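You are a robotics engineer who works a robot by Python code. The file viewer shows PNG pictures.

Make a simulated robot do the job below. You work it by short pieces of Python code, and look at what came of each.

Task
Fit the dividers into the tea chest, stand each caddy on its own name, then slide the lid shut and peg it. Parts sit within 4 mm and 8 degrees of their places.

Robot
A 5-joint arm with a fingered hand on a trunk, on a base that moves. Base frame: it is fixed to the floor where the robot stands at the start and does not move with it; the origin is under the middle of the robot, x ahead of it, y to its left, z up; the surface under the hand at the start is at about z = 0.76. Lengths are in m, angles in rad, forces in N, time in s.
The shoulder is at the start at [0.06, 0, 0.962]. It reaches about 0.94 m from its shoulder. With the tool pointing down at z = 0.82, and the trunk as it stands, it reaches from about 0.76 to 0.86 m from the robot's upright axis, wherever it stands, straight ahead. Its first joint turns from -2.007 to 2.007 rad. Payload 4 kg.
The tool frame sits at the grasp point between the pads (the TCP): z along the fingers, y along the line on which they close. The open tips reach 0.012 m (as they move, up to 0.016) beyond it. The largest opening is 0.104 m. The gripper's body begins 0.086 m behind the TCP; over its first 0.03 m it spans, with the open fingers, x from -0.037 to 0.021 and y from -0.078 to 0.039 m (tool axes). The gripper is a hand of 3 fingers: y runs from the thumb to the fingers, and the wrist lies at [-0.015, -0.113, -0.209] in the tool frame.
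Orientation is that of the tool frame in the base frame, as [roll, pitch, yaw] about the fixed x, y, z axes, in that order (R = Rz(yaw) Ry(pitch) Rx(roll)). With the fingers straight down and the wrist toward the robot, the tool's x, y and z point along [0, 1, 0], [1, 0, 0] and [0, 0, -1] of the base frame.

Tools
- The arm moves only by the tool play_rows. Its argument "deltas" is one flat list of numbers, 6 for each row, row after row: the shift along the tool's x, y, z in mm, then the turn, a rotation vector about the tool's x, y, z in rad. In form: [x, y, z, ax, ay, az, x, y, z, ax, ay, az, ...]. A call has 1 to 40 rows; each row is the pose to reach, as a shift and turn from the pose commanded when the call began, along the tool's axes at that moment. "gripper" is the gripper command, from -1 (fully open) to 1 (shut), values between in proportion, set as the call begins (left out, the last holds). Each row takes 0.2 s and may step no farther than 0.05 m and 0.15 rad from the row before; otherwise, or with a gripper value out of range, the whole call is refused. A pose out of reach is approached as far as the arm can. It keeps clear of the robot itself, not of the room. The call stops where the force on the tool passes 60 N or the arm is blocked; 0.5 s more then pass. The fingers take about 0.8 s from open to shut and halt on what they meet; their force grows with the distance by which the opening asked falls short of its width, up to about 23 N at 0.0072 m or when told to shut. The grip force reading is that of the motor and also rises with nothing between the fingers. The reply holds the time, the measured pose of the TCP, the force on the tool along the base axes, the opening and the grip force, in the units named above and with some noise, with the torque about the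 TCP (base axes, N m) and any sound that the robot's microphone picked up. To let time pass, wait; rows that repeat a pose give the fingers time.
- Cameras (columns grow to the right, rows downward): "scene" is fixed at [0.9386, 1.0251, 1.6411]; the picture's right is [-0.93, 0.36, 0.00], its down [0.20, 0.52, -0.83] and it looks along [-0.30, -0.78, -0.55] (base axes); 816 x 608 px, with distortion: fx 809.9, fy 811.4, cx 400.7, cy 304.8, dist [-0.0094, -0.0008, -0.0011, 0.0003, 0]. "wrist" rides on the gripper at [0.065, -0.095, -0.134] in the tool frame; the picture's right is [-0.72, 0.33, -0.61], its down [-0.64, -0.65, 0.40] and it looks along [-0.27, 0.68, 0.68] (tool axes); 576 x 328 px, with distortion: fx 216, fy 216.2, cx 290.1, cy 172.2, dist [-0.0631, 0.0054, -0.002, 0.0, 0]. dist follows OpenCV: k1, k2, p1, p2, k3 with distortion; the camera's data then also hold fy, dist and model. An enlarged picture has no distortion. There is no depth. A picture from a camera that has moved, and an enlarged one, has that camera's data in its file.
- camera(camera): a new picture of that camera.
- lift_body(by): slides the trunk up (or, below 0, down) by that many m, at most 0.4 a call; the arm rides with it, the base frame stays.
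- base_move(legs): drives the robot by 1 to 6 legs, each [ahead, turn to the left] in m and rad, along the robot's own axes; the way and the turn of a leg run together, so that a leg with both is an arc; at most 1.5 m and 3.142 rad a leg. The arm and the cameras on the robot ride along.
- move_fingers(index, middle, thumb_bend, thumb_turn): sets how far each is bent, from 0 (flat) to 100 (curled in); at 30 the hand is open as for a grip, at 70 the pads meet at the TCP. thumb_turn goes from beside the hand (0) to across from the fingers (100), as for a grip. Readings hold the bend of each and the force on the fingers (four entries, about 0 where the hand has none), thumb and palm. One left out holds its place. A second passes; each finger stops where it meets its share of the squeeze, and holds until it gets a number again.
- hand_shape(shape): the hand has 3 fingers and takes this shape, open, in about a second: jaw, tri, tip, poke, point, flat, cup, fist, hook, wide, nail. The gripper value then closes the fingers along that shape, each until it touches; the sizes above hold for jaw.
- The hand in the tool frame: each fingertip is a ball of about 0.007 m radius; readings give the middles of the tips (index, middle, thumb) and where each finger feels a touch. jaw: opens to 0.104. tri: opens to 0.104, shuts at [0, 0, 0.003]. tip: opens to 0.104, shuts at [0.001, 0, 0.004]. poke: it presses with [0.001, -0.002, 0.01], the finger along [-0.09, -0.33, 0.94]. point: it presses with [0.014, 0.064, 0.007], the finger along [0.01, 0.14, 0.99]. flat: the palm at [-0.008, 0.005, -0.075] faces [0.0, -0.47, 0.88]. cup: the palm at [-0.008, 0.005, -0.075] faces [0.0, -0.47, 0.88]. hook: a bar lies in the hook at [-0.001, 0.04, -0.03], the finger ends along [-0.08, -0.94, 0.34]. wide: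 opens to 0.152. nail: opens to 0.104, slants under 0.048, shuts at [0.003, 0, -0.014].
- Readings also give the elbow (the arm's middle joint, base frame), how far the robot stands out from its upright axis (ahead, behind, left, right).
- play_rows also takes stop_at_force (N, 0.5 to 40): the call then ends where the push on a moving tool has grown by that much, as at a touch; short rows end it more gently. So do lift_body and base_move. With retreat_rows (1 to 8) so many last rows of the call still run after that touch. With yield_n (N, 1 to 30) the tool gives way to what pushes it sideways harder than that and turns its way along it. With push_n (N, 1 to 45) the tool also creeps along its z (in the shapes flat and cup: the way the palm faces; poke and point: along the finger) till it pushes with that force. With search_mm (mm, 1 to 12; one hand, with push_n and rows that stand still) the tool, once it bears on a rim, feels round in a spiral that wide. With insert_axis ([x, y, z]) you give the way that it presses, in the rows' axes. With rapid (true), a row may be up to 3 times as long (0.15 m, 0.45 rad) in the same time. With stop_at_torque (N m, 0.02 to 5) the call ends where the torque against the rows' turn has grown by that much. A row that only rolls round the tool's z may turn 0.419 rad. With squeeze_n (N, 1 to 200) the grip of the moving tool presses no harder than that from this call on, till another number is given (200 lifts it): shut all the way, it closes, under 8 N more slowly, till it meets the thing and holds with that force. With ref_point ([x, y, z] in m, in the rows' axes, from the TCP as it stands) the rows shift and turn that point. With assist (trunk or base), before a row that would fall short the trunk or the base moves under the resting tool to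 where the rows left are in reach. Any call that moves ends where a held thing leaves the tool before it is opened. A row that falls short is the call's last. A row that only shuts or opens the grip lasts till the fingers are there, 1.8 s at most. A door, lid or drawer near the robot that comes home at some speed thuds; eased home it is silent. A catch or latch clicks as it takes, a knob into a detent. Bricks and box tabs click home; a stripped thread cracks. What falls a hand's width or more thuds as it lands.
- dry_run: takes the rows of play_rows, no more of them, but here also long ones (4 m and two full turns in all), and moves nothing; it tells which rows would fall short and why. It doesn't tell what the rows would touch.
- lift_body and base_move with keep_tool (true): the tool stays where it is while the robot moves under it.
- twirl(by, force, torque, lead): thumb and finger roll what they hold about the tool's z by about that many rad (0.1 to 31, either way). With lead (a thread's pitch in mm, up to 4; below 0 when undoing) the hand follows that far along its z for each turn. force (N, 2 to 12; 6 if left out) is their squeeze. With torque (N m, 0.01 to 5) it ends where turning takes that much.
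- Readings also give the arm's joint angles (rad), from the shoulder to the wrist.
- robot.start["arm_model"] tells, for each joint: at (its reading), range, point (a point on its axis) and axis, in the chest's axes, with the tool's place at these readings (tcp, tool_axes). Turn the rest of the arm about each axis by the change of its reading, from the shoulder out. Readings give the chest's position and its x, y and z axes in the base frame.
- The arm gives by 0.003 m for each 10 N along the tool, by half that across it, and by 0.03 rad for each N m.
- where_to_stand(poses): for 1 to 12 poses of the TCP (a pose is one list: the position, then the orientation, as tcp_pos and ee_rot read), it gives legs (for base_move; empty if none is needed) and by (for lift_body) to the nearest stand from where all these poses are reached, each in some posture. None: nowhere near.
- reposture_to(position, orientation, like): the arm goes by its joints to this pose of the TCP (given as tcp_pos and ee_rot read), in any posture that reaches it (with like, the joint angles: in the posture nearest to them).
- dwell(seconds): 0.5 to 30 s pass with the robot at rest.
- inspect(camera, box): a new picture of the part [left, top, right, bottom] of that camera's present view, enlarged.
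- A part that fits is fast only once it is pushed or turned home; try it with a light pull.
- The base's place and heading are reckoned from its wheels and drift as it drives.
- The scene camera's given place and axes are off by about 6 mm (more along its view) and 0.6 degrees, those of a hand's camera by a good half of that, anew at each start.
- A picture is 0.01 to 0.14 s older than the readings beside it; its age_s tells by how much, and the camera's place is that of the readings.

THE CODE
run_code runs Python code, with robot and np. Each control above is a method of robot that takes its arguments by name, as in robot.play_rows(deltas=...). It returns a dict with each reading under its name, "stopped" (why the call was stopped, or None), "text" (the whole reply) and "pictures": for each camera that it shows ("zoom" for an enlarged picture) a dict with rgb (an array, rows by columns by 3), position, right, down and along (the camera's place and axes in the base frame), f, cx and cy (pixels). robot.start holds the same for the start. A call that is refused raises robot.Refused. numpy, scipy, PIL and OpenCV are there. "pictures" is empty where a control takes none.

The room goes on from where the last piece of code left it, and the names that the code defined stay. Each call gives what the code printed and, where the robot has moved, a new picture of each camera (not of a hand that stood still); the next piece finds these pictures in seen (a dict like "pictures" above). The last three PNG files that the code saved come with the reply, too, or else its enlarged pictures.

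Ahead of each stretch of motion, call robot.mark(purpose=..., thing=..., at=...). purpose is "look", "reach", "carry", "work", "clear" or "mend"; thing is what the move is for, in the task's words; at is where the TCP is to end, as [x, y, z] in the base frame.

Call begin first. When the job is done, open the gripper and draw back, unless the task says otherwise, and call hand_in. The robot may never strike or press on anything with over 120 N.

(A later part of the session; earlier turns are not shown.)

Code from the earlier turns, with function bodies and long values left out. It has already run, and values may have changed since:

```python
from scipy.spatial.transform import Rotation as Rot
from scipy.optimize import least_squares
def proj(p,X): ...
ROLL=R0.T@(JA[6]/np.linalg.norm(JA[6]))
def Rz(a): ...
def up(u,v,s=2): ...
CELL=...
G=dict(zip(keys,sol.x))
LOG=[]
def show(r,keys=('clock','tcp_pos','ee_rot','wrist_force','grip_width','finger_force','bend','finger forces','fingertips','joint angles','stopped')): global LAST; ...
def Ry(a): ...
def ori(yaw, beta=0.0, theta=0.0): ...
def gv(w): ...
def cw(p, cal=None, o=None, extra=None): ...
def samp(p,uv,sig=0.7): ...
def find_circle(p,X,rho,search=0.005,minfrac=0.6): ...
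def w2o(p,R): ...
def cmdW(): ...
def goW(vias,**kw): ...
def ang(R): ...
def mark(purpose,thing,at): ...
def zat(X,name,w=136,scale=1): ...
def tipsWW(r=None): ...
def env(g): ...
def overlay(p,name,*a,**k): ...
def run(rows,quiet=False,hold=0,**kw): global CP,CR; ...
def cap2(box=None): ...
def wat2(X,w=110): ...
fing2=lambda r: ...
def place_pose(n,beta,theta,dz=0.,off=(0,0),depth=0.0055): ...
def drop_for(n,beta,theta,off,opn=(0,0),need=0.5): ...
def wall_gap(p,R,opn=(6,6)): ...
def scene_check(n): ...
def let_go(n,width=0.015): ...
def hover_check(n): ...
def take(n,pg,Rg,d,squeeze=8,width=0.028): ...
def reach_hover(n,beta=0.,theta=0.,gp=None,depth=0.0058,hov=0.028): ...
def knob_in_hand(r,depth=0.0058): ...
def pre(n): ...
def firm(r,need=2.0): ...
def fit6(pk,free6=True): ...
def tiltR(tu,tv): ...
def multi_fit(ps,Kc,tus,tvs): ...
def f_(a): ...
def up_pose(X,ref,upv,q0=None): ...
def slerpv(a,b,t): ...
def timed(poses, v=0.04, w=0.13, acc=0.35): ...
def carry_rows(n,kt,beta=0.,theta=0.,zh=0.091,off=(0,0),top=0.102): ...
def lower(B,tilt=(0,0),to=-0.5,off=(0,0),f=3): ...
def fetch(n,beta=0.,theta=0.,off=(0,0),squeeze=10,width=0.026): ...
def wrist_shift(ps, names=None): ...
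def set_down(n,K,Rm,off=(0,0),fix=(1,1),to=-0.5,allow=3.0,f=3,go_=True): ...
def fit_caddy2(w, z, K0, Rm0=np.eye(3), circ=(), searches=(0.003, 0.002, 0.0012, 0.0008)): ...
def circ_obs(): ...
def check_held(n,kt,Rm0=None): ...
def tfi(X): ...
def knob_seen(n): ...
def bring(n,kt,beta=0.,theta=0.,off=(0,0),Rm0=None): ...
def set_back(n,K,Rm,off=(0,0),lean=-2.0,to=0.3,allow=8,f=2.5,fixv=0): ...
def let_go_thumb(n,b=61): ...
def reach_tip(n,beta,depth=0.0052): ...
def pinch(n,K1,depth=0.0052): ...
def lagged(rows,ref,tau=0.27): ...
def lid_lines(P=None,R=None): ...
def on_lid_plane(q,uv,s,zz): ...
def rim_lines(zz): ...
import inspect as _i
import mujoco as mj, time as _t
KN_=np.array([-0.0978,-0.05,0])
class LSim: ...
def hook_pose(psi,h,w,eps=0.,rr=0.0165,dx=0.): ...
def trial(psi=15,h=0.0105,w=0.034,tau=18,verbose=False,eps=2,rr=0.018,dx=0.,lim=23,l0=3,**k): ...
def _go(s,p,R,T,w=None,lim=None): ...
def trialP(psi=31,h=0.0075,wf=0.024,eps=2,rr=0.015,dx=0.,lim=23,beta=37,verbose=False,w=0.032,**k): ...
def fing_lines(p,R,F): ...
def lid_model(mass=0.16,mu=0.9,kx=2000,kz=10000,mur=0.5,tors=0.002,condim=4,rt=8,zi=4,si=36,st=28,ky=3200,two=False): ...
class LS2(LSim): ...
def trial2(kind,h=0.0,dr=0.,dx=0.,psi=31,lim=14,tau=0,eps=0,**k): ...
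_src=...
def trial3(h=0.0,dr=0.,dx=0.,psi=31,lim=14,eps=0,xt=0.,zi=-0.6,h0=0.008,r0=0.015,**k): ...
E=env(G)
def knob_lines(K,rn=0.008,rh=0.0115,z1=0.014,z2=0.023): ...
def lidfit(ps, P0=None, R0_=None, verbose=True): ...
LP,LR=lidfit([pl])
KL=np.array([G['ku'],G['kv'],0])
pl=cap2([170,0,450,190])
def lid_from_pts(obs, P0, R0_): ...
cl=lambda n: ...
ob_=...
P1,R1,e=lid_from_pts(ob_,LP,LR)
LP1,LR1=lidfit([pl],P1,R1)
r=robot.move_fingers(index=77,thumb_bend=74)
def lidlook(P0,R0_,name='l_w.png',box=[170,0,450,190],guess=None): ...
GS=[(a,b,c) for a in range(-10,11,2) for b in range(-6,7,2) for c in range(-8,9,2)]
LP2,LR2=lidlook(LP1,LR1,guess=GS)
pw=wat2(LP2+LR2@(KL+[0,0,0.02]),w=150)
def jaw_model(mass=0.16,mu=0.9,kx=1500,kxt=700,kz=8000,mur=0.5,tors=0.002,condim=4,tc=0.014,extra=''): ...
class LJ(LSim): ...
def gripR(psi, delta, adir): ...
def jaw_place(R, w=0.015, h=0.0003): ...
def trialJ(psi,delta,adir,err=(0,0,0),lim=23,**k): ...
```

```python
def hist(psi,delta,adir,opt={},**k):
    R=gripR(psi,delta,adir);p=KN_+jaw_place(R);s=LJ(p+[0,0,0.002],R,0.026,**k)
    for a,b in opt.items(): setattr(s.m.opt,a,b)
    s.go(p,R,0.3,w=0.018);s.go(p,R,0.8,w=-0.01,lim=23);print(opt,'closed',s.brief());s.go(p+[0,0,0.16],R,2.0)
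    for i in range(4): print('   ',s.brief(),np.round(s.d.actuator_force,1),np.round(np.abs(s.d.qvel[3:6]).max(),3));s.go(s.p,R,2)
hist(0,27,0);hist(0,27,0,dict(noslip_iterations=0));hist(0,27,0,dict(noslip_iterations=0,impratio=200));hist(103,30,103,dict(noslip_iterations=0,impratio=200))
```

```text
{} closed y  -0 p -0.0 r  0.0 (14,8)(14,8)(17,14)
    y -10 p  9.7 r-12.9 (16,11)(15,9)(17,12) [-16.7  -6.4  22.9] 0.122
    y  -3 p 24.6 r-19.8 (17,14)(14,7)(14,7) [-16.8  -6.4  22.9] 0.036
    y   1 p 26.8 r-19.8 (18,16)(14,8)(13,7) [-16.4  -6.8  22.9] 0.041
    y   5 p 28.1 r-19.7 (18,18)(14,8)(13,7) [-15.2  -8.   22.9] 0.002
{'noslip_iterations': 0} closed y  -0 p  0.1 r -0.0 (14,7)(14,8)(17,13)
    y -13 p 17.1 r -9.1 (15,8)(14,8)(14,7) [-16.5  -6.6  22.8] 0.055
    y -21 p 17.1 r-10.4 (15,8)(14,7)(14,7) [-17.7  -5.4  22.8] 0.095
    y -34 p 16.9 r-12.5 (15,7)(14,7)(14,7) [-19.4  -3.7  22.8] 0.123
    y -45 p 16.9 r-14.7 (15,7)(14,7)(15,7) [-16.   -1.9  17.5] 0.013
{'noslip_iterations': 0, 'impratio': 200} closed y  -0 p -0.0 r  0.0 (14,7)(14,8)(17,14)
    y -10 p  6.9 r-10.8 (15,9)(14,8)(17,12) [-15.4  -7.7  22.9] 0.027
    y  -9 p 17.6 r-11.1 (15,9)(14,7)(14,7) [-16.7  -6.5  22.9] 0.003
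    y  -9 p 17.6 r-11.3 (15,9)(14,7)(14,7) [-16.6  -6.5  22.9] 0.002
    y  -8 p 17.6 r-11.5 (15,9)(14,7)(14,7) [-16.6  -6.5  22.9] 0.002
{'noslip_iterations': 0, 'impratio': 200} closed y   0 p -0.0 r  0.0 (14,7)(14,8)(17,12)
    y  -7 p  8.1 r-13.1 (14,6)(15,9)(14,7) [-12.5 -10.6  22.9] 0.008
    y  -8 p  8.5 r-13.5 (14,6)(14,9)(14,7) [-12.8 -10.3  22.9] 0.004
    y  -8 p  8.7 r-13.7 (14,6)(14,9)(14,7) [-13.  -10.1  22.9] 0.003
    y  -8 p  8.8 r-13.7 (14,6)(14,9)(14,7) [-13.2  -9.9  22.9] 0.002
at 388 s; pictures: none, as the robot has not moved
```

```python
_s3=_src.replace('xt=0.):','xt=0.,ri=7):').replace('I_=[((0.5,0,zi),7)','I_=[((0.5,0,zi),ri)').replace('solref="0.008 1"','solref="0.014 1" solimp="0.9 0.95 0.001"').replace('impratio="20"','impratio="300"').replace('noslip_iterations="2"','noslip_iterations="0"')
exec(_s3);exec(_i.getsource(jaw_model).replace('impratio="20"','impratio="300"').replace('noslip_iterations="2"','noslip_iterations="0"'))
def st2(s):
    Rl=s.d.xmat[1].reshape(3,3);e=np.degrees(Rot.from_matrix(Rl).as_euler('ZYX'));tips=[(s.d.geom_xpos[g]-s.d.xpos[1])@Rl-KN_ for g in (6,12)]
    return ('LOST                ' if np.linalg.norm(tips[0])>0.035 else 'y%4.0f p%5.1f r%5.1f '%tuple(e))+''.join('(%.0f,%.0f)'%(np.hypot(*t[:2])*1e3,t[2]*1e3) for t in tips)
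def trial4(mode,h=0.0,dr=0.,dx=0.,psi=31,lim=15,delta=0,**k):
    k={**dict(kx=1300,rt=7.3,zi=4.3,si=30,st=33,ky=4500),**k};yi=0.0185
    R=gripR(psi,delta,103);hd=np.array([np.cos(np.radians(psi)),np.sin(np.radians(psi)),0])
    X=KN_+(0.0142+dr)*hd+[0,0,0.0075+h];p=X-R@np.array([0.0005+dx,yi,0.0043])
    s=LS2(p+hd*0.006,R,yi,-0.0205,**k);s.sym=True;s.go(p,R,0.4)
    piv=np.array([0.0868,0,-0.0058]);ph=p+piv+Ry(np.radians(9))@(X-piv)-X
    if mode=='hook': s.go(ph,R,1.0)
    if mode=='light': s.go(p,R,1.0,lim=4);s.go(ph,R,1.0)
    s.go(s.p,R,1.0,lim=lim);s.go(s.p+[0,0,0.12],R,2);s.go(s.p,R,4);return s
for kw in [{},dict(h=0.0015),dict(h=-0.001),dict(dr=0.0015),dict(dx=0.002),dict(psi=24),dict(psi=38),dict(mu=0.75),dict(mass=0.12),dict(mass=0.2),dict(tors=0.0005),dict(lim=22),dict(lim=10),dict(kx=800),dict(xt=2)]:
    print('%-15s'%str(kw),' | '.join(st2(trial4(m,**kw)) for m in ('direct','light','hook')))
print()
for psi,delta in [(0,40),(0,37),(0,32),(8,37),(8,32),(15,33),(25,30),(25,20)]:
    R=gripR(psi,delta,0);print(psi,delta,np.round(ang(R)),' | '.join(trialJ(psi,delta,0,**kw).brief() for kw in [{},dict(err=(0,0,1.5)),dict(mass=0.2,mu=0.8,tors=0.0005),dict(mass=0.12)]))
```

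```text
{}              y   2 p  0.7 r  1.8 (14,9)(8,29) | y   1 p  1.3 r  2.0 (14,9)(8,29) | y  -0 p 10.7 r -3.1 (15,10)(15,27)
{'h': 0.0015}   y   1 p  2.2 r  2.4 (15,11)(5,29) | LOST                (21,212)(100,124) | y  -1 p  2.8 r  2.1 (16,11)(6,29)
{'h': -0.001}   y   1 p  0.9 r  1.6 (14,9)(8,29) | y   1 p  1.2 r  2.2 (14,9)(8,29) | LOST                (146,280)(159,52)
{'dr': 0.0015}  y   2 p  0.5 r  1.9 (14,9)(7,29) | y   1 p  1.0 r  2.4 (14,9)(8,29) | y   0 p  0.3 r  3.0 (15,10)(6,29)
{'dx': 0.002}   y   3 p  1.2 r  2.9 (14,9)(8,29) | y   2 p  1.9 r  3.4 (14,9)(8,29) | y   1 p  9.5 r -5.3 (15,10)(16,27)
{'psi': 24}     y   1 p -1.3 r -2.1 (14,9)(8,29) | y   6 p -2.7 r -5.5 (14,9)(8,29) | y   1 p  7.6 r -9.4 (15,10)(16,27)
{'psi': 38}     y   2 p  3.7 r  5.8 (14,9)(7,29) | y  -4 p  6.9 r  9.0 (14,9)(8,29) | y  -1 p 14.2 r  1.9 (15,10)(15,27)
{'mu': 0.75}    y   1 p  0.1 r  2.4 (14,9)(7,29) | y   1 p  0.2 r  2.8 (14,9)(7,29) | y  -0 p 10.1 r -2.7 (15,9)(15,27)
{'mass': 0.12}  y   2 p -1.0 r  3.4 (14,9)(6,29) | y   2 p -0.9 r  3.6 (14,9)(6,29) | y   0 p  9.4 r -2.2 (15,10)(15,27)
{'mass': 0.2}   y   1 p  1.9 r  1.0 (14,9)(8,29) | y   1 p  3.3 r  0.6 (14,9)(10,29) | y  -0 p 11.5 r -4.1 (15,10)(16,27)
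{'tors': 0.0005} y   2 p  0.7 r  1.8 (14,9)(8,29) | y   0 p  1.5 r  2.4 (14,9)(8,29) | y   3 p  9.3 r -5.7 (15,10)(16,27)
{'lim': 22}     y   5 p -0.1 r  5.6 (14,9)(5,28) | y   4 p  0.1 r  5.9 (14,9)(5,28) | y   0 p 10.1 r -2.2 (14,10)(15,27)
{'lim': 10}     y   0 p  1.7 r  0.5 (15,9)(10,29) | y   0 p  3.0 r  0.1 (15,9)(11,29) | y  -0 p 10.7 r -3.9 (15,10)(16,27)
{'kx': 800}     y   3 p  1.2 r  2.8 (14,9)(8,29) | y   3 p  2.0 r  3.4 (14,9)(8,29) | y  -0 p 10.7 r -3.1 (15,10)(15,27)
{'xt': 2}       y  -5 p -3.5 r -4.8 (14,9)(8,29) | y  -2 p -3.9 r -6.6 (14,9)(8,29) | y  -3 p  7.4 r -8.8 (15,10)(16,27)

0 40 [-0. -3.  0.] y   1 p  4.4 r -5.1 (15,9)(14,8)(14,7) | y   3 p  6.0 r -7.4 (16,9)(14,8)(14,7) | y   2 p  5.3 r -7.5 (15,9)(14,8)(14,7) | y   0 p  3.4 r -3.9 (15,8)(14,8)(14,7)
0 37 [-0.  0.  0.] y   0 p  6.8 r -4.3 (15,8)(14,8)(14,7) | y  -0 p  6.8 r -3.5 (15,8)(14,8)(14,7) | y   0 p  7.5 r -6.1 (15,8)(14,8)(14,7) | y  -0 p  6.1 r -3.2 (15,8)(14,8)(14,7)
0 32 [-0.  5.  0.] y  -6 p 11.8 r -6.7 (15,8)(14,8)(14,8) | y  -3 p 14.0 r-11.8 (16,10)(14,7)(14,7) | y  -6 p 12.7 r -8.3 (15,9)(14,8)(14,7) | y  -7 p 10.8 r -5.7 (15,8)(14,8)(14,8)
8 37 [ 8.  0. -6.] y  10 p  7.5 r -9.4 (15,8)(14,8)(14,7) | y  12 p  8.3 r-11.0 (15,9)(14,8)(14,7) | y  18 p  9.0 r-12.4 (15,8)(14,7)(14,7) | y   9 p  6.6 r -8.3 (15,8)(14,8)(14,7)
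8 32 [ 8.  5. -5.] y   9 p 12.5 r-11.0 (15,9)(14,8)(14,7) | y   7 p  0.1 r-12.3 (15,9)(14,8)(17,13) | y  11 p 13.0 r-11.0 (15,8)(14,7)(14,7) | y   6 p 10.9 r-10.5 (15,8)(14,8)(14,8)
15 33 [ 16.   5. -10.] y  14 p 12.2 r-14.0 (15,8)(14,8)(14,7) | y  -8 p  0.3 r -4.8 (15,9)(17,12)(16,14) | y  23 p 14.1 r-15.5 (15,8)(14,7)(14,7) | y   5 p  9.5 r-11.7 (14,8)(14,8)(14,7)
25 30 [ 28.  11. -15.] y  -3 p  3.2 r -5.2 (14,8)(17,12)(16,15) | y   0 p  3.9 r -2.7 (15,9)(17,14)(16,16) | y   1 p  4.0 r -7.3 (14,8)(17,12)(17,14) | y  -6 p  1.3 r -4.4 (14,8)(17,12)(16,15)
25 20 [ 28.  20. -10.] y  -5 p  1.7 r -8.8 (14,9)(16,11)(17,18) | y  -4 p  2.9 r -4.6 (15,9)(17,12)(17,20) | y  -1 p  2.3 r-10.9 (14,9)(16,10)(17,18) | y  -7 p  0.1 r -8.2 (14,8)(16,10)(16,19)
at 388 s; pictures: none, as the robot has not moved
```

```python
def lid_flat(p,P0,yaw0):
    # lid lying on its rails: shift and yaw from the circles on the known plane
    P=np.array([P0[0],P0[1],G['lz']]);yaw=yaw0
    for it in range(2):
        A_=[];B_=[]
        for n in CELL:
            X=P+Rz(yaw)@np.array(cl(n));f=find_circle(p,X,0.0222,0.004)
            if f is not None: A_.append(cl(n));B_.append(f[1])
        A_=np.array(A_);B_=np.array(B_)
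        s=least_squares(lambda a:((A_@Rz(a[2]).T)[:,:2]+a[:2]-B_[:,:2]).ravel(),[P[0],P[1],yaw],x_scale=1e-3);P[:2]=s.x[:2];yaw=s.x[2]
    print(len(A_),'circles',np.round(P,4),round(np.degrees(yaw),2),'res',np.abs(s.fun).max().round(4),'knob',np.round(P+Rz(yaw)@KL,4));return P,yaw
ps=zat(E['L'](-0.01,0,0.0),'k_s.png',w=230);Ps,ys=lid_flat(ps,LP2,np.radians(-94.1))
pl=cap2([170,0,450,190]);Pw,yw=lid_flat(pl,LP2,np.radians(-94.1))
LID0=dict(lx=G['lx'],ly=G['ly'],lyaw=G['lyaw'])
overlay(ps,'k_s.png',[lid_lines(Ps,Rz(ys))],scale=1.5)
```

```text
9 circles [0.8733 0.1096 0.7791] -94.28 res 0.0003 knob [0.8307 0.2108 0.7791]
6 circles [0.8738 0.1089 0.7791] -94.12 res 0.0002 knob [0.831  0.21   0.7791]
at 388 s; pictures: k_s.png
```

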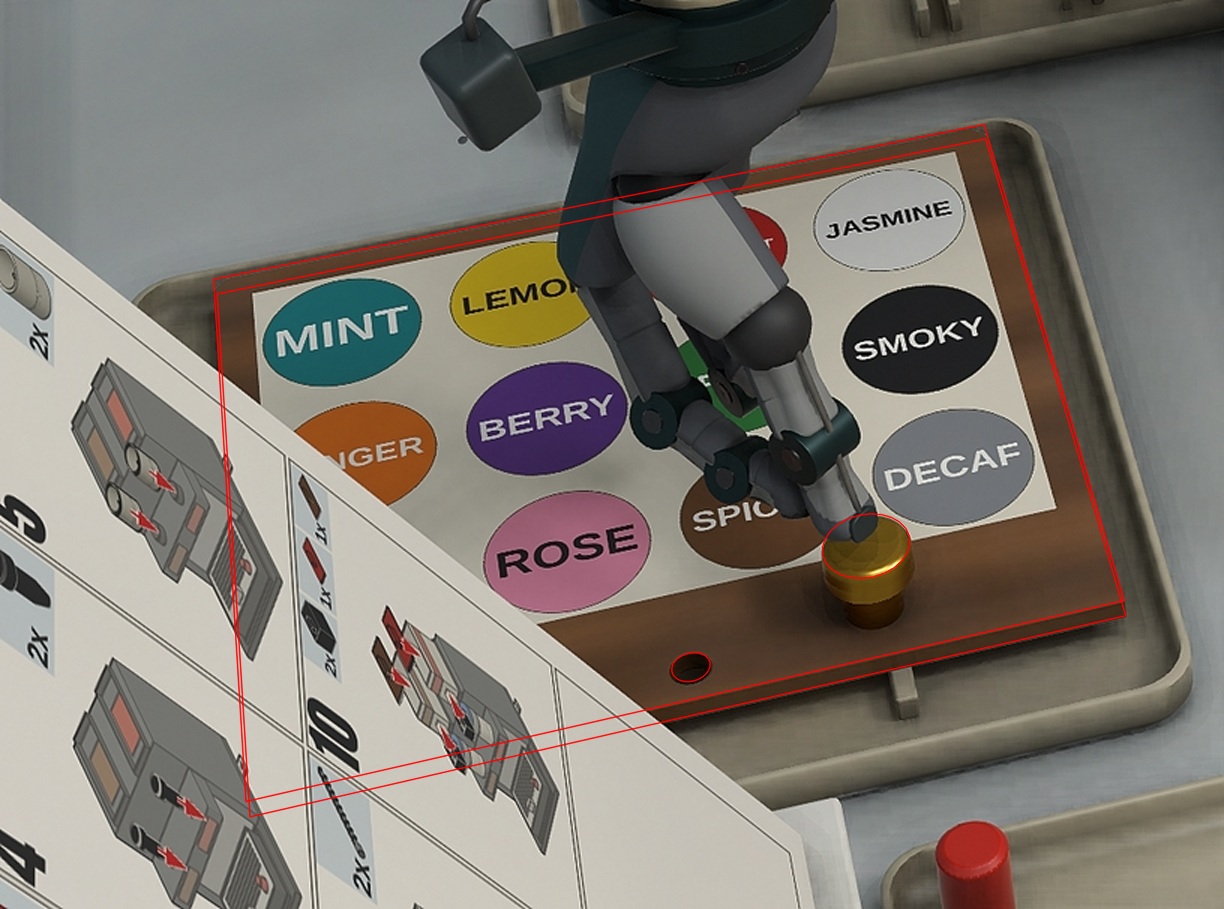

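```python
G['lx'],G['ly'],G['lyaw']=Ps[0],Ps[1],ys;E=env(G);K0=E['L'](G['ku'],G['kv'],0);KNOB=Pw+Rz(yw)@KL
PSI=yw+np.radians(31);HD=np.array([np.cos(PSI),np.sin(PSI),0]);RG=ori(PSI,np.radians(37),0);IT=np.array([0.0005,0.0205,0.0042])
Xpre=KNOB+HD*0.0225+[0,0,0.030];p,R=cmdW();print(p,Xpre-RG@IT)
mark('mend','lid',KNOB+HD*0.014+[0,0,0.008]-RG@IT)
r=goW([(Xpre-RG@IT+[0,0,0.004],RG)],gripper=gv(0.027),squeeze_n=14,hold=2,pk=dict(v=0.008,acc=0.006,vend=0.003));fing2(r);print(r['shape'])
pz=zat(K0+[0,0,0.02],'k_s.png',w=136);overlay(pz,'k_s.png',[knob_lines(K0)],tips=tipsWW(),scale=1.2)
pw=wat2(KNOB+[0,0,0.02],w=150);overlay(pw,'k_w.png',[knob_lines(KNOB)],tips=cmdW()[0]+np.array(r['fingertips'])@cmdW()[1].T,scale=1.5)
print((tipsWW()-KNOB)@Rz(PSI)*1000)
```

```text
[0.8428 0.2048 0.8194] [0.8345 0.2021 0.8248]
clock: 388.6; wrist_force: [-0.6, -0.4, -0.8]; grip_width: 0.0263; finger_force: 0.1; stopped: None
   at [0.8341 0.2018 0.8289] [-63.39    36.9897   0.1146]
    ['mean force: [0.03, -0.11, -0.12]']
bend [59.0, 93.0, 61.0, 100.0] forces [0.0, 0.1, 0.0, 0.0, 0.0, 0.0] tips [[0.4, 21.3, 4.1], [-9.2, -3.5, -46.4], [-0.5, -22.1, 2.8]] wrist [-0.6, -0.4, -0.8] touch []
tip
[[ 23.2565  -0.5976  33.7073]
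 [ 33.7863 -10.3578  88.946 ]
 [-10.6309  -1.3925  60.8563]]
at 389 s; pictures: scene, wrist, k_s.png, k_w.png
```

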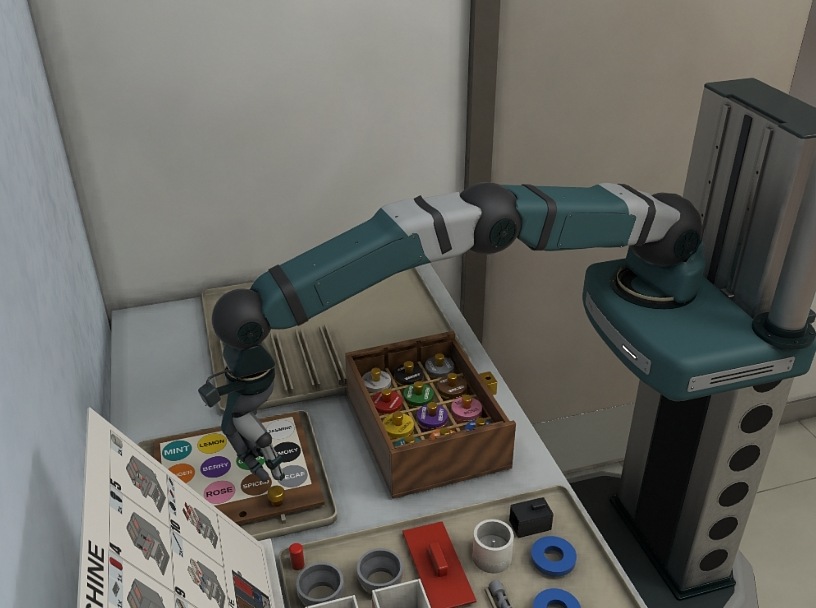

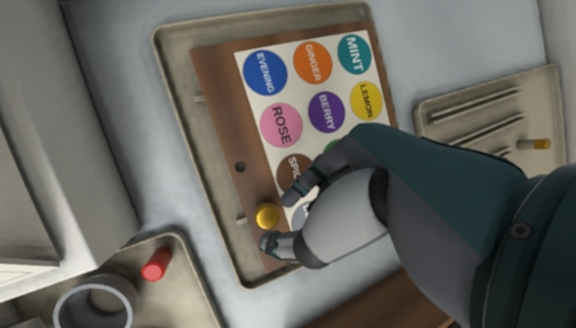

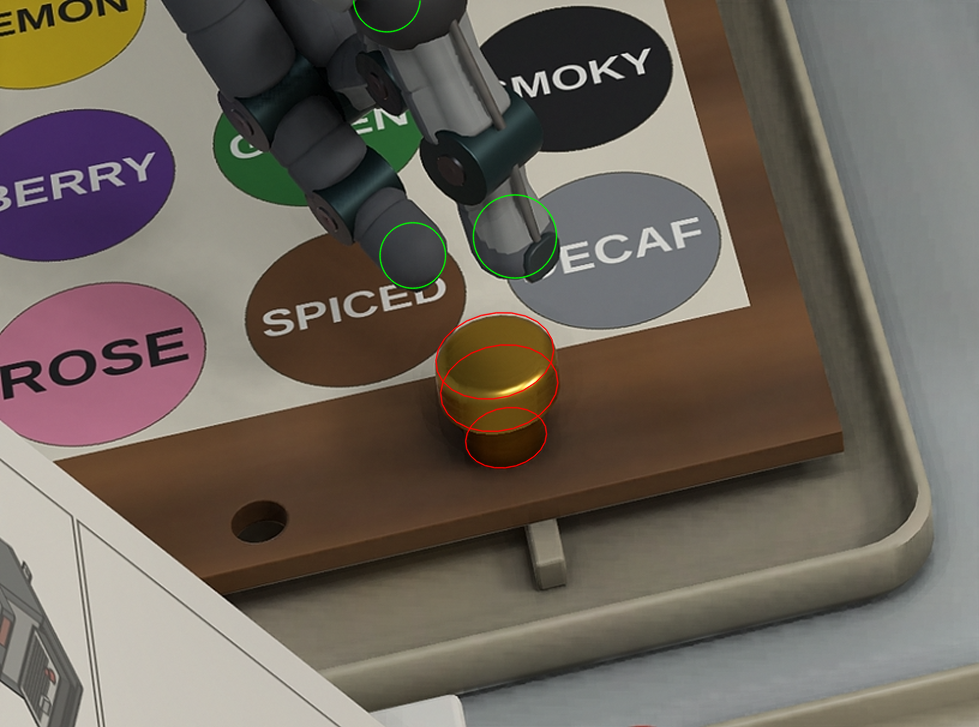

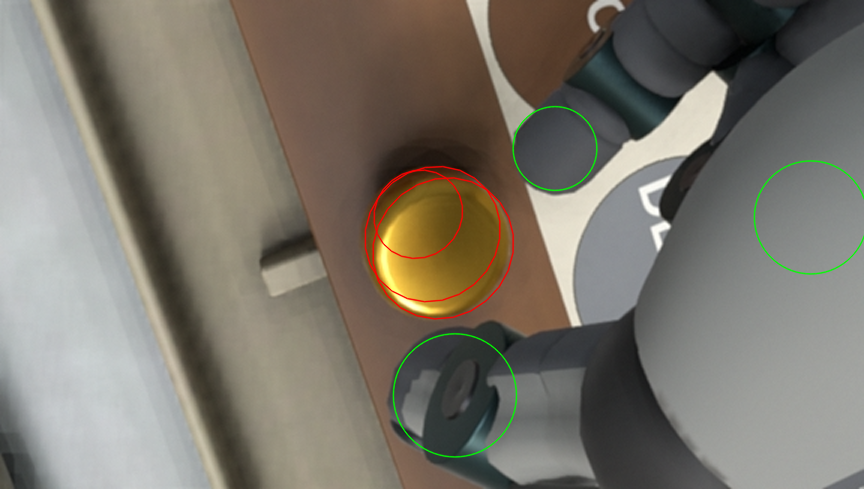

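```python
IT=np.array([0.0,0.021,0.0042])
Xa=KNOB+HD*0.022+[0,0,0.0080];Xb=KNOB+HD*0.0145+[0,0,0.0080]
r=goW([(Xa-RG@IT,RG),(Xb-RG@IT,RG)],pk=dict(v=0.008,acc=0.004,vend=0.0015,blend=0.002,ref=IT));fing2(r)
pl=cap2([170,0,450,190]);lid_flat(pl,Pw,yw)
pz=zat(K0+[0,0,0.02],'k_s.png',w=136);overlay(pz,'k_s.png',[knob_lines(K0)],tips=tipsWW(),scale=1.2)
pw=wat2(KNOB+[0,0,0.02],w=150);overlay(pw,'k_w.png',[knob_lines(KNOB)],tips=cmdW()[0]+np.array(r['fingertips'])@cmdW()[1].T,scale=1.5)
print((tipsWW()-KNOB)@Rz(PSI)*1000)
```

```text
clock: 390.4; wrist_force: [0.0, -0.4, 0.0]; grip_width: 0.0263; finger_force: 0.0; stopped: None
   at [0.8314 0.2107 0.8022] [-63.3327  36.9897  -0.0573]
bend [59.0, 93.0, 61.0, 100.0] forces [0.4, 0.0, 0.1, 0.0, 0.0, 0.0] tips [[0.4, 21.3, 4.1], [-9.2, -3.5, -46.4], [-0.5, -22.1, 2.8]] wrist [0.0, -0.4, 0.0] touch [[1.5, 15.3, 3.5], None, None]
7 circles [0.8746 0.1087 0.7791] -93.9 res 0.0006 knob [0.8314 0.2096 0.7791]
[[ 14.1522   0.9187   7.0061]
 [ 24.6924  -8.6651  62.2736]
 [-19.7341   0.1714  34.1579]]
at 390 s; pictures: scene, wrist, k_s.png, k_w.png
```

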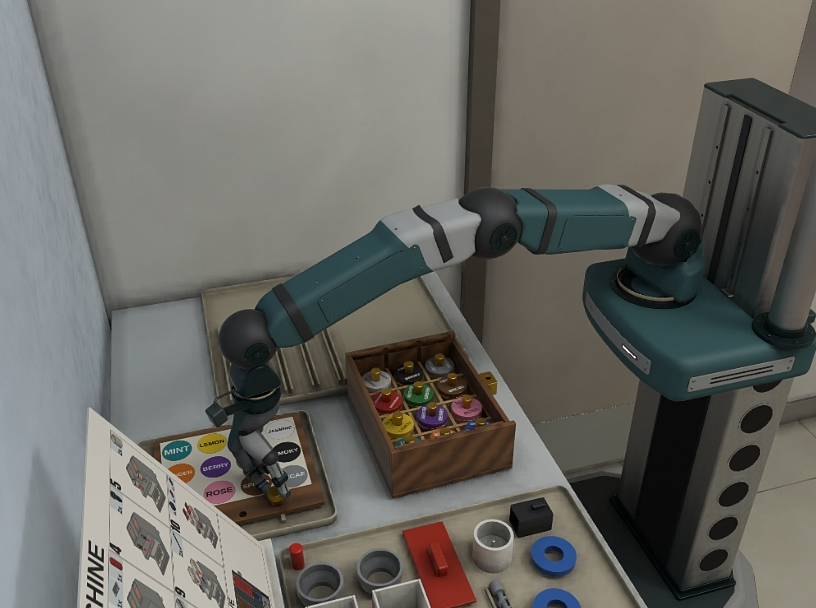

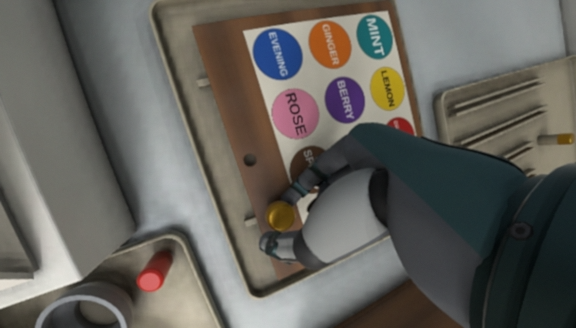

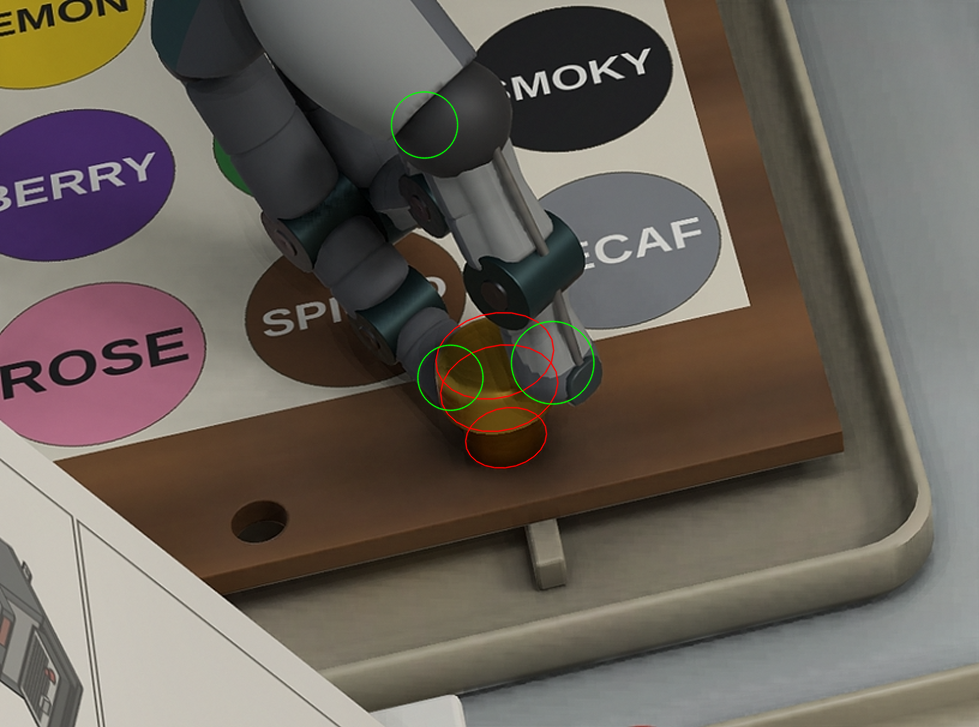

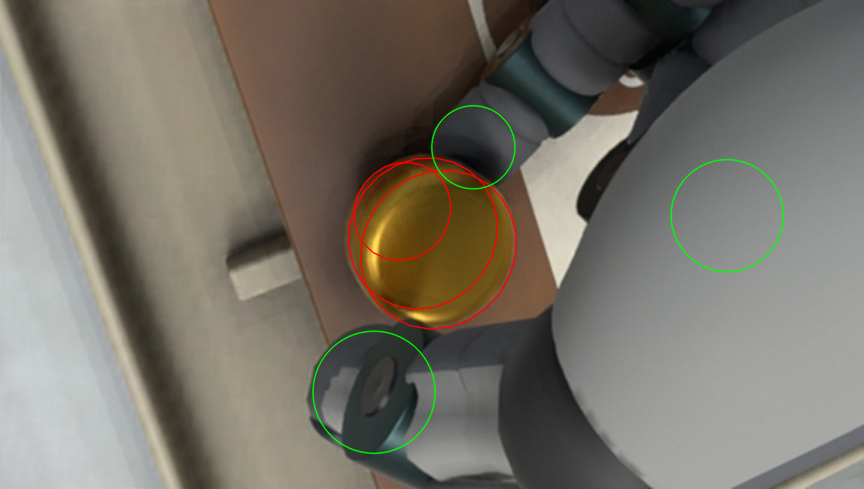

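```python
p,R=cmdW();r=run([w2o(p-[0,0,d],R) for d in (0.0008,0.0015)],hold=4,gripper=1,squeeze_n=14);fing2(r)
LP,LR=lidlook(Pw,Rz(yw),guess=[(a,b,c) for a in range(-6,5,2) for b in range(-4,5,2) for c in range(-6,7,2)])
pz=zat(K0+[0,0,0.02],'k_s.png',w=136);overlay(pz,'k_s.png',[lid_lines(LP,LR)],tips=tipsWW(),scale=1.2)
pw=wat2(KNOB+[0,0,0.02],w=150);overlay(pw,'k_w.png',[lid_lines(LP,LR)],tips=cmdW()[0]+np.array(r['fingertips'])@cmdW()[1].T,scale=1.5)
```

```text
clock: 392.4; wrist_force: [0.4, -0.4, 3.4]; grip_width: 0.0182; finger_force: 14.3; stopped: None
   at [0.8322 0.2102 0.8017] [-63.5045  37.047    0.1146]
    ['mean force: [0.5, -0.27, 2.56]']
bend [61.0, 99.0, 65.0, 100.0] forces [10.3, 0.0, 0.1, 0.1, 11.1, 0.0] tips [[0.9, 17.2, 4.1], [-9.0, -3.1, -55.8], [-0.5, -12.3, 2.9]] wrist [0.4, -0.4, 3.4] touch [[1.2, 13.7, 2.9], None, [-0.2, -8.2, 6.2]]
lid [0.8734 0.1098 0.7785] yaw,pitch,roll [-94.04  -0.02  -0.08] inliers 477 of 527
tips [[12.5, 1.3, 9.4], [-10.3, -0.5, 28.1]] roll axis in lid u,v [-0.02  0.08]
corners z [0.7729, 0.7725, 0.7729, 0.7726]
at 392 s; pictures: scene, wrist, l_w.png, k_s.png, k_w.png
```

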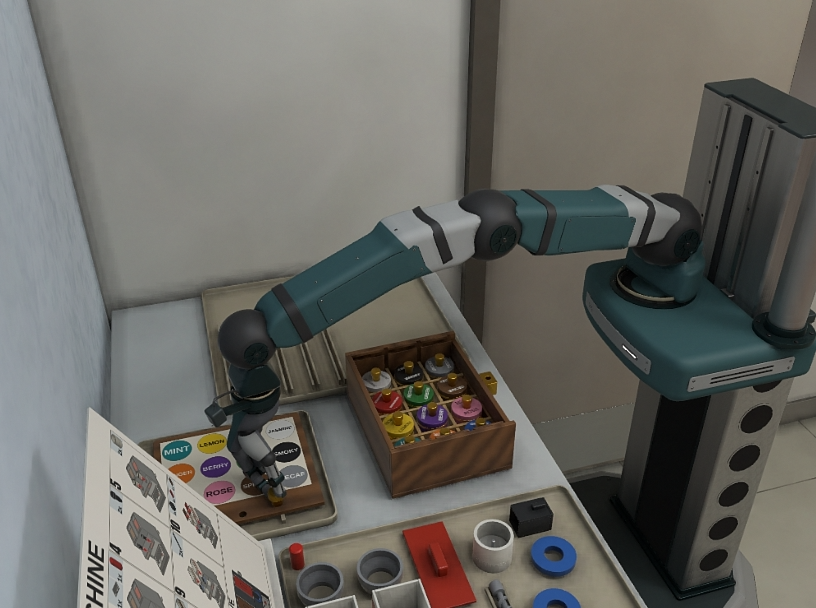

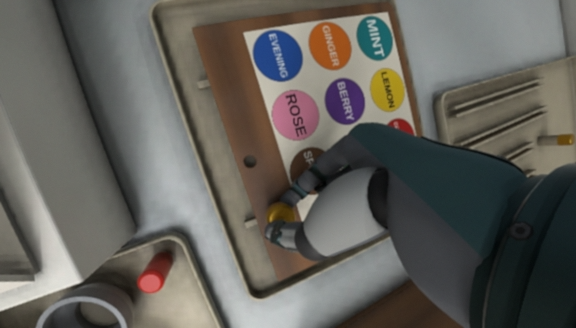

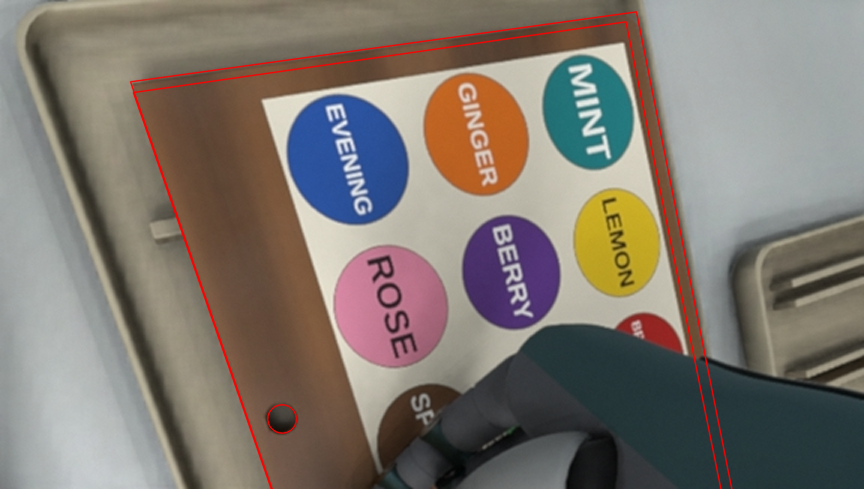

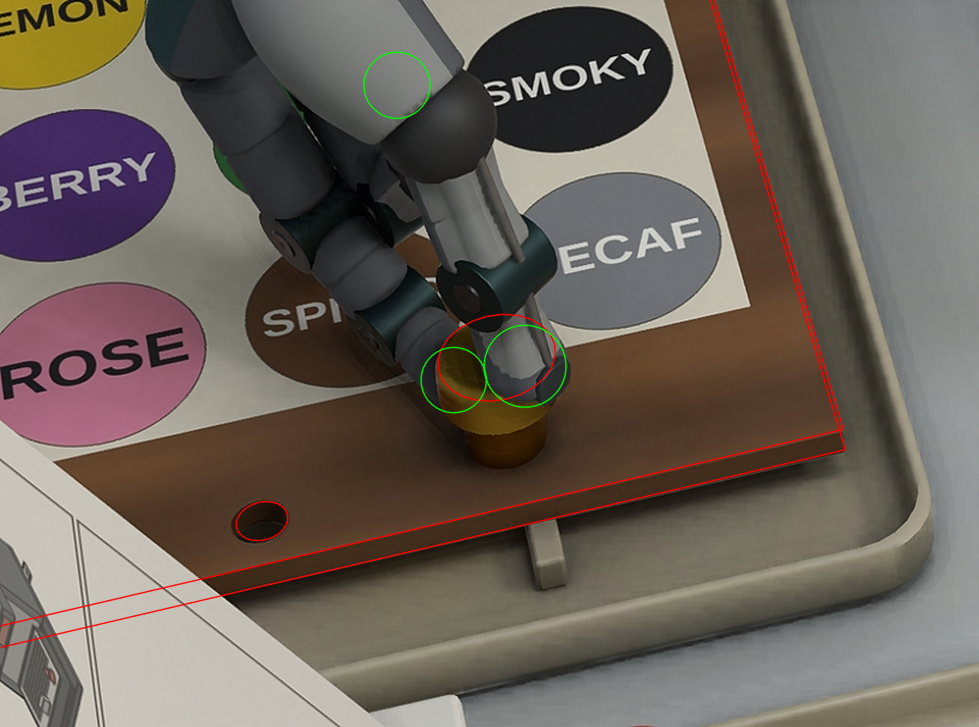

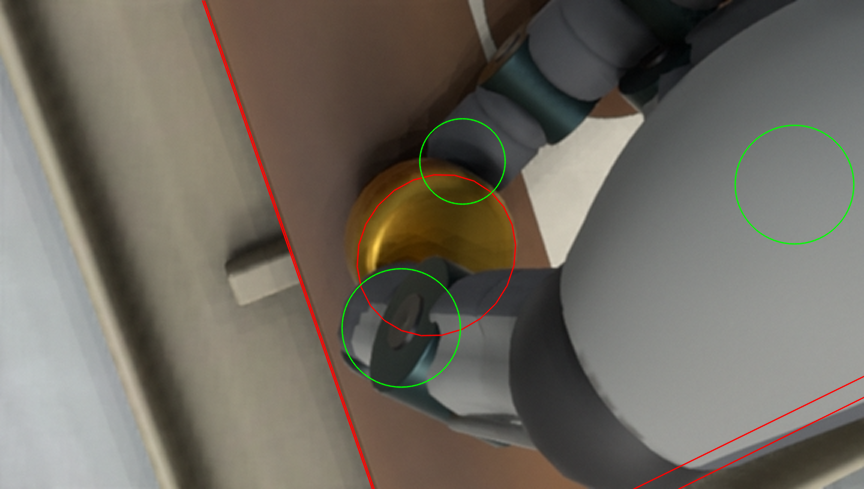

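```python
p,R=cmdW();mark('carry','lid',np.array([0.79,0.075,0.803]))
d_=np.array([-0.003,0.004,0.040])
r=goW([(p+d_,R)],hold=2,pk=dict(v=0.008,acc=0.002,vend=0.003));fing2(r);print(r['mean force'],r['torque'])
LP1,LR1=lidlook(LP+d_,LR,guess=[(a,b,c) for a in range(-8,15,2) for b in range(-6,9,2) for c in range(-8,9,2)])
pz=zat(E['L'](-0.02,0,0.03),'k_s.png',w=240)
pw=wat2(LP1+LR1@(KL+[0,0,0.02]),w=150);overlay(pw,'k_w.png',[lid_lines(LP1,LR1)],tips=cmdW()[0]+np.array(r['fingertips'])@cmdW()[1].T,scale=1.5)
```

```text
clock: 393.9; wrist_force: [-1.0, -0.3, 0.2]; grip_width: 0.0042; finger_force: 0.1; stopped: stopped in row 6: the held thing left the tool; the commanded pose is now the measured one
   at [0.8311 0.2124 0.8169] [-63.5045  37.047    0.1146]
    ['stopped in row 6: the held thing left the tool; the commanded pose is now the measured one']
cmd [0.8379 0.2148 0.818 ] [-2.4966 -0.0019  0.4715] meas [0.838, 0.2157, 0.8169] [-2.495, -0.002, 0.47]
bend [65.0, 93.0, 71.0, 100.0] forces [0.1, 0.0, 0.1, 0.1, 0.0, 0.0] tips [[1.1, 11.6, 4.1], [-9.3, -4.9, -47.9], [-0.4, -6.4, 3.2]] wrist [-1.0, -0.3, 0.2] touch []
Traceback (most recent call last):
  File "code198", line 4, in <module>
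    r=goW([(p+d_,R)],hold=2,pk=dict(v=0.008,acc=0.002,vend=0.003));fing2(r);print(r['mean force'],r['torque'])
                                                                                  ~^^^^^^^^^^^^^^
KeyError: 'mean force'
at 394 s; pictures: scene, wrist
```

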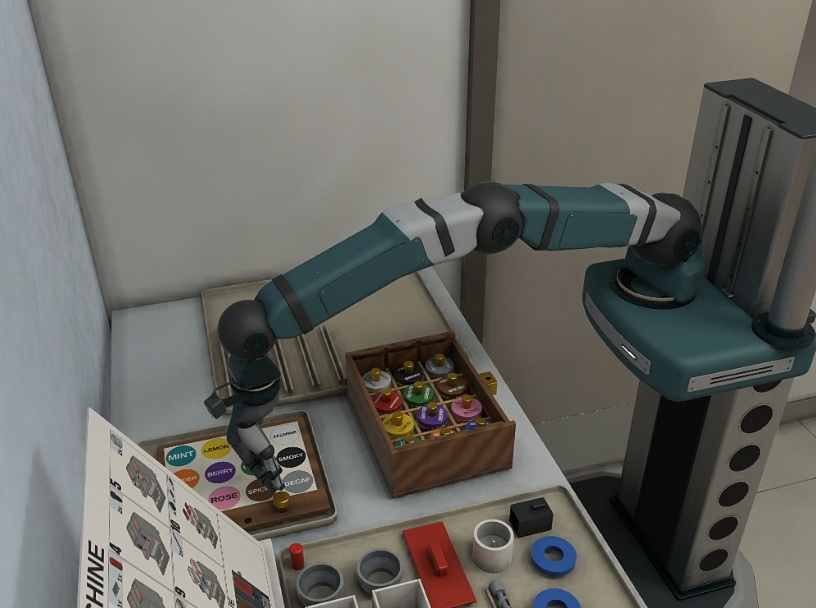

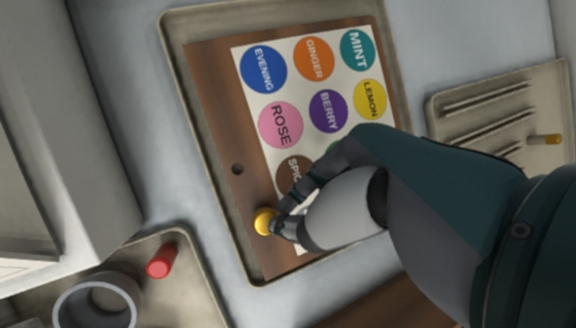

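```python
def lid_find(p,P0,yaw0,rng=0.03,dy=12):
    q=cw(p);X=np.array([cl(n) for n in CELL]);an=np.linspace(0,2*np.pi,16,endpoint=False);d=np.stack([np.cos(an),np.sin(an),0*an],1);best=(-1e9,)
    Xi=(X[:,None]+d*0.018).reshape(-1,3);Xo=(X[:,None]+d*0.026).reshape(-1,3)
    for a in np.radians(np.arange(-dy,dy+0.1,2)):
        for i in np.arange(-rng,rng+1e-6,0.004):
            for j in np.arange(-rng,rng+1e-6,0.004):
                P=np.array([P0[0]+i,P0[1]+j,G['lz']]);R=Rz(yaw0+a);A_=samp(p,proj(q,Xi@R.T+P).reshape(12,16,2));B_=samp(p,proj(q,Xo@R.T+P).reshape(12,16,2));sc=np.nansum(B_.min(2)-A_.min(2))
                if sc>best[0]: best=(sc,P,yaw0+a)
    return lid_flat(p,best[1],best[2])
ps=zat(E['L'](-0.01,0,0.0),'k_s.png',w=250);Ps,ys=lid_find(ps,Ps,ys)
pl=cap2([150,0,450,200]);Pw,yw=lid_flat(pl,Ps,ys);lidfit([pl],Pw,Rz(yw))
overlay(ps,'k_s.png',[lid_lines(Ps,Rz(ys))],scale=1.5)
pw=cap2();overlay(pw,'k_w0.png',[lid_lines(Pw,Rz(yw))],scale=2)
```

```text
10 circles [0.8689 0.1234 0.7791] -94.11 res 0.0011 knob [0.826  0.2246 0.7791]
7 circles [0.8701 0.1225 0.7791] -94.17 res 0.0002 knob [0.8274 0.2237 0.7791]
lid [0.87   0.1228 0.7798] yaw,pitch,roll [-94.2   -0.    -0.11] inliers 469 of 537
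at 394 s; pictures: k_s.png, k_w0.png
```

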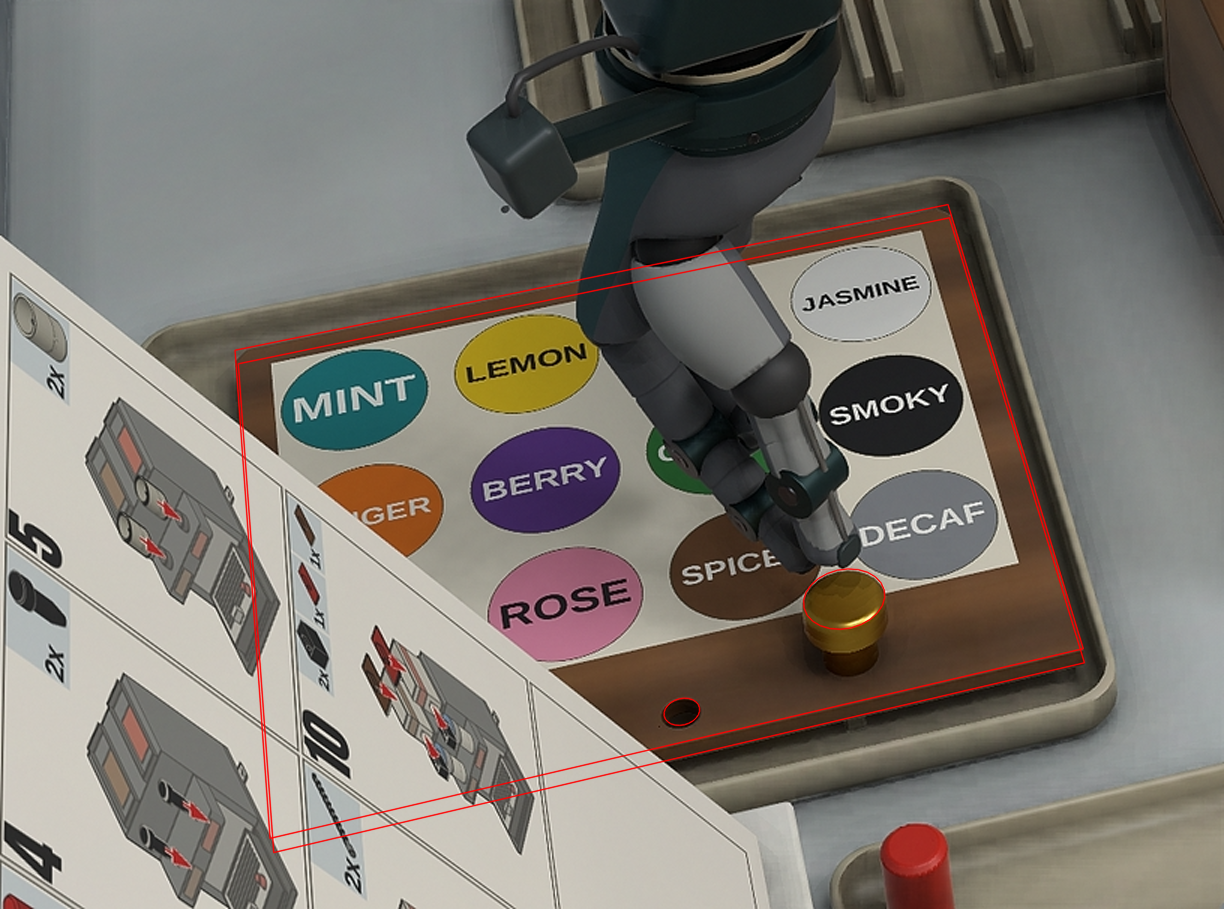

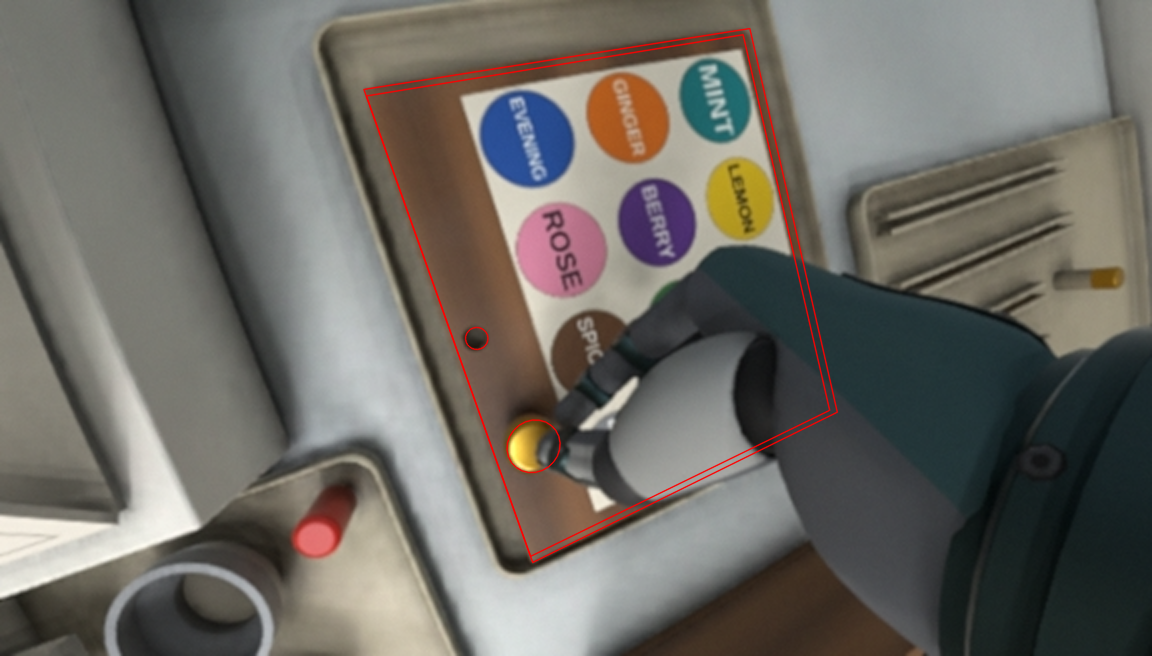

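```python
def exp1(**k):
    k={**dict(kx=1500,rt=7.3,zi=-1.6,si=50,st=18,ky=3000),**k};R=gripR(31,0,103);hd=np.array([np.cos(.54),np.sin(.54),0])
    X=KN_+0.0146*hd+[0,0,0.0076];p=X-R@np.array([0.0005,-0.0025,-0.0016]);s=LS2(p,R,-0.0025,-0.050,**k);s.go(p,R,1.3,lim=11);a=st2(s)[20:];s.go(p+[0,0,0.035],R,1.6,lim=9.5);return a+st2(s)
def exp2(**k):
    k={**dict(kx=1500,rt=7.3,zi=4.1,si=30,st=33,ky=4500),**k};R=gripR(31,0,103);hd=np.array([np.cos(.54),np.sin(.54),0])
    X=KN_+0.015*hd+[0,0,0.0078];p=X-R@np.array([0.0005,0.021,0.0041]);s=LS2(p,R,0.021,-0.022,**k);s.sym=True;s.go(p-[0,0,0.0015],R,0.6,lim=14);s.go(s.p,R,1.2);a=st2(s)[20:];s.go(p+[0,0,0.039],R,1.6);return a+st2(s)
for mass in (0.06,0.09,0.12,0.16):
    for mu in (0.5,0.6,0.7,0.8,0.95): print(mass,mu,exp1(mass=mass,mu=mu),' | ',exp2(mass=mass,mu=mu))
fs=np.array([l['mean force'] for l in LOG if 'mean force' in l and 372<l['clock']<390]);print(fs)
```

```text
0.06 0.5 (15,8)(16,25)y   0 p  1.4 r -0.6 (14,9)(17,25)  |  (14,9)(4,27)y   1 p -9.5 r  8.2 (13,9)(0,27)
0.06 0.6 (15,8)(16,25)y   0 p  1.3 r -0.4 (14,9)(17,25)  |  (14,9)(5,27)y   1 p -7.8 r  6.6 (13,9)(2,28)
0.06 0.7 (15,8)(16,25)y   0 p  1.3 r -0.3 (14,9)(17,25)  |  (14,9)(5,28)y   1 p -6.6 r  6.0 (13,9)(3,28)
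0.06 0.8 (15,8)(16,25)y   0 p  1.3 r -0.3 (14,9)(17,25)  |  (14,9)(6,28)y   1 p -5.5 r  5.5 (13,9)(4,28)
0.06 0.95 (15,8)(16,25)y   1 p  1.2 r -0.2 (14,9)(17,25)  |  (14,9)(7,28)y   2 p -4.2 r  4.9 (14,9)(5,28)
0.09 0.5 (15,8)(17,26)y   0 p  2.0 r -0.9 (14,9)(17,25)  |  (14,9)(5,28)y   1 p -6.8 r  6.4 (14,9)(2,28)
0.09 0.6 (15,8)(17,26)y   0 p  1.9 r -0.8 (14,9)(17,25)  |  (14,9)(6,28)y   1 p -5.2 r  4.9 (14,9)(4,28)
0.09 0.7 (15,8)(17,26)y   0 p  1.9 r -0.7 (14,9)(17,26)  |  (14,9)(6,28)y   1 p -4.1 r  4.4 (14,9)(5,28)
0.09 0.8 (15,8)(17,26)y   0 p  1.8 r -0.7 (14,9)(17,26)  |  (14,9)(7,28)y   1 p -3.2 r  3.9 (14,9)(6,28)
0.09 0.95 (15,8)(17,26)y   0 p  1.8 r -0.6 (14,9)(17,26)  |  (14,9)(7,28)y   1 p -1.9 r  3.2 (14,9)(7,29)
0.12 0.5 (15,8)(17,26)y   0 p  2.6 r -1.3 (14,9)(17,25)  |  (14,9)(6,28)y   1 p -4.4 r  4.6 (14,9)(3,28)
0.12 0.6 (15,8)(17,26)y   0 p  2.5 r -1.2 (14,9)(17,26)  |  (14,9)(6,28)y   1 p -3.2 r  3.7 (14,9)(5,28)
0.12 0.7 (15,8)(17,26)y   0 p  2.5 r -1.1 (14,9)(17,26)  |  (14,9)(7,29)y   1 p -2.2 r  3.3 (14,9)(6,29)
0.12 0.8 (15,8)(17,26)y   0 p  2.4 r -1.1 (14,9)(17,26)  |  (14,9)(7,29)y   1 p -1.3 r  2.8 (14,9)(7,29)
0.12 0.95 (15,8)(17,26)y   0 p  2.4 r -1.0 (14,9)(17,26)  |  (14,9)(8,29)y   1 p -0.3 r  2.0 (14,9)(8,29)
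0.16 0.5 (15,8)(17,26)y  -0 p  7.9 r -4.4 (15,9)(18,22)  |  (14,9)(6,29)y   1 p -2.1 r  3.1 (14,9)(5,29)
0.16 0.6 (15,8)(17,26)y  -0 p  7.9 r -4.3 (15,9)(18,22)  |  (14,9)(7,29)y   1 p -1.1 r  2.5 (14,9)(6,29)
0.16 0.7 (15,8)(17,26)y   0 p  3.2 r -1.6 (14,9)(18,26)  |  (14,9)(8,29)y   1 p -0.2 r  2.0 (14,9)(7,29)
0.16 0.8 (15,8)(17,26)y   0 p  3.2 r -1.5 (14,9)(18,26)  |  (14,9)(9,29)y   1 p  0.3 r  1.1 (14,9)(8,29)
0.16 0.95 (15,8)(17,26)y   0 p  3.2 r -1.4 (14,9)(18,26)  |  (14,9)(9,29)y   1 p  0.9 r  0.5 (14,9)(9,29)
[[-0.25  0.19  0.01]
 [ 0.22 -0.25 -0.11]
 [ 0.09  0.    0.15]
 [-0.12 -0.09  0.03]
 [-0.21  0.86  2.76]
 [ 0.39 -0.12 -1.18]
 [-0.21  0.07 -0.5 ]
 [ 0.03 -0.11 -0.12]]
at 394 s; pictures: none, as the robot has not moved
```

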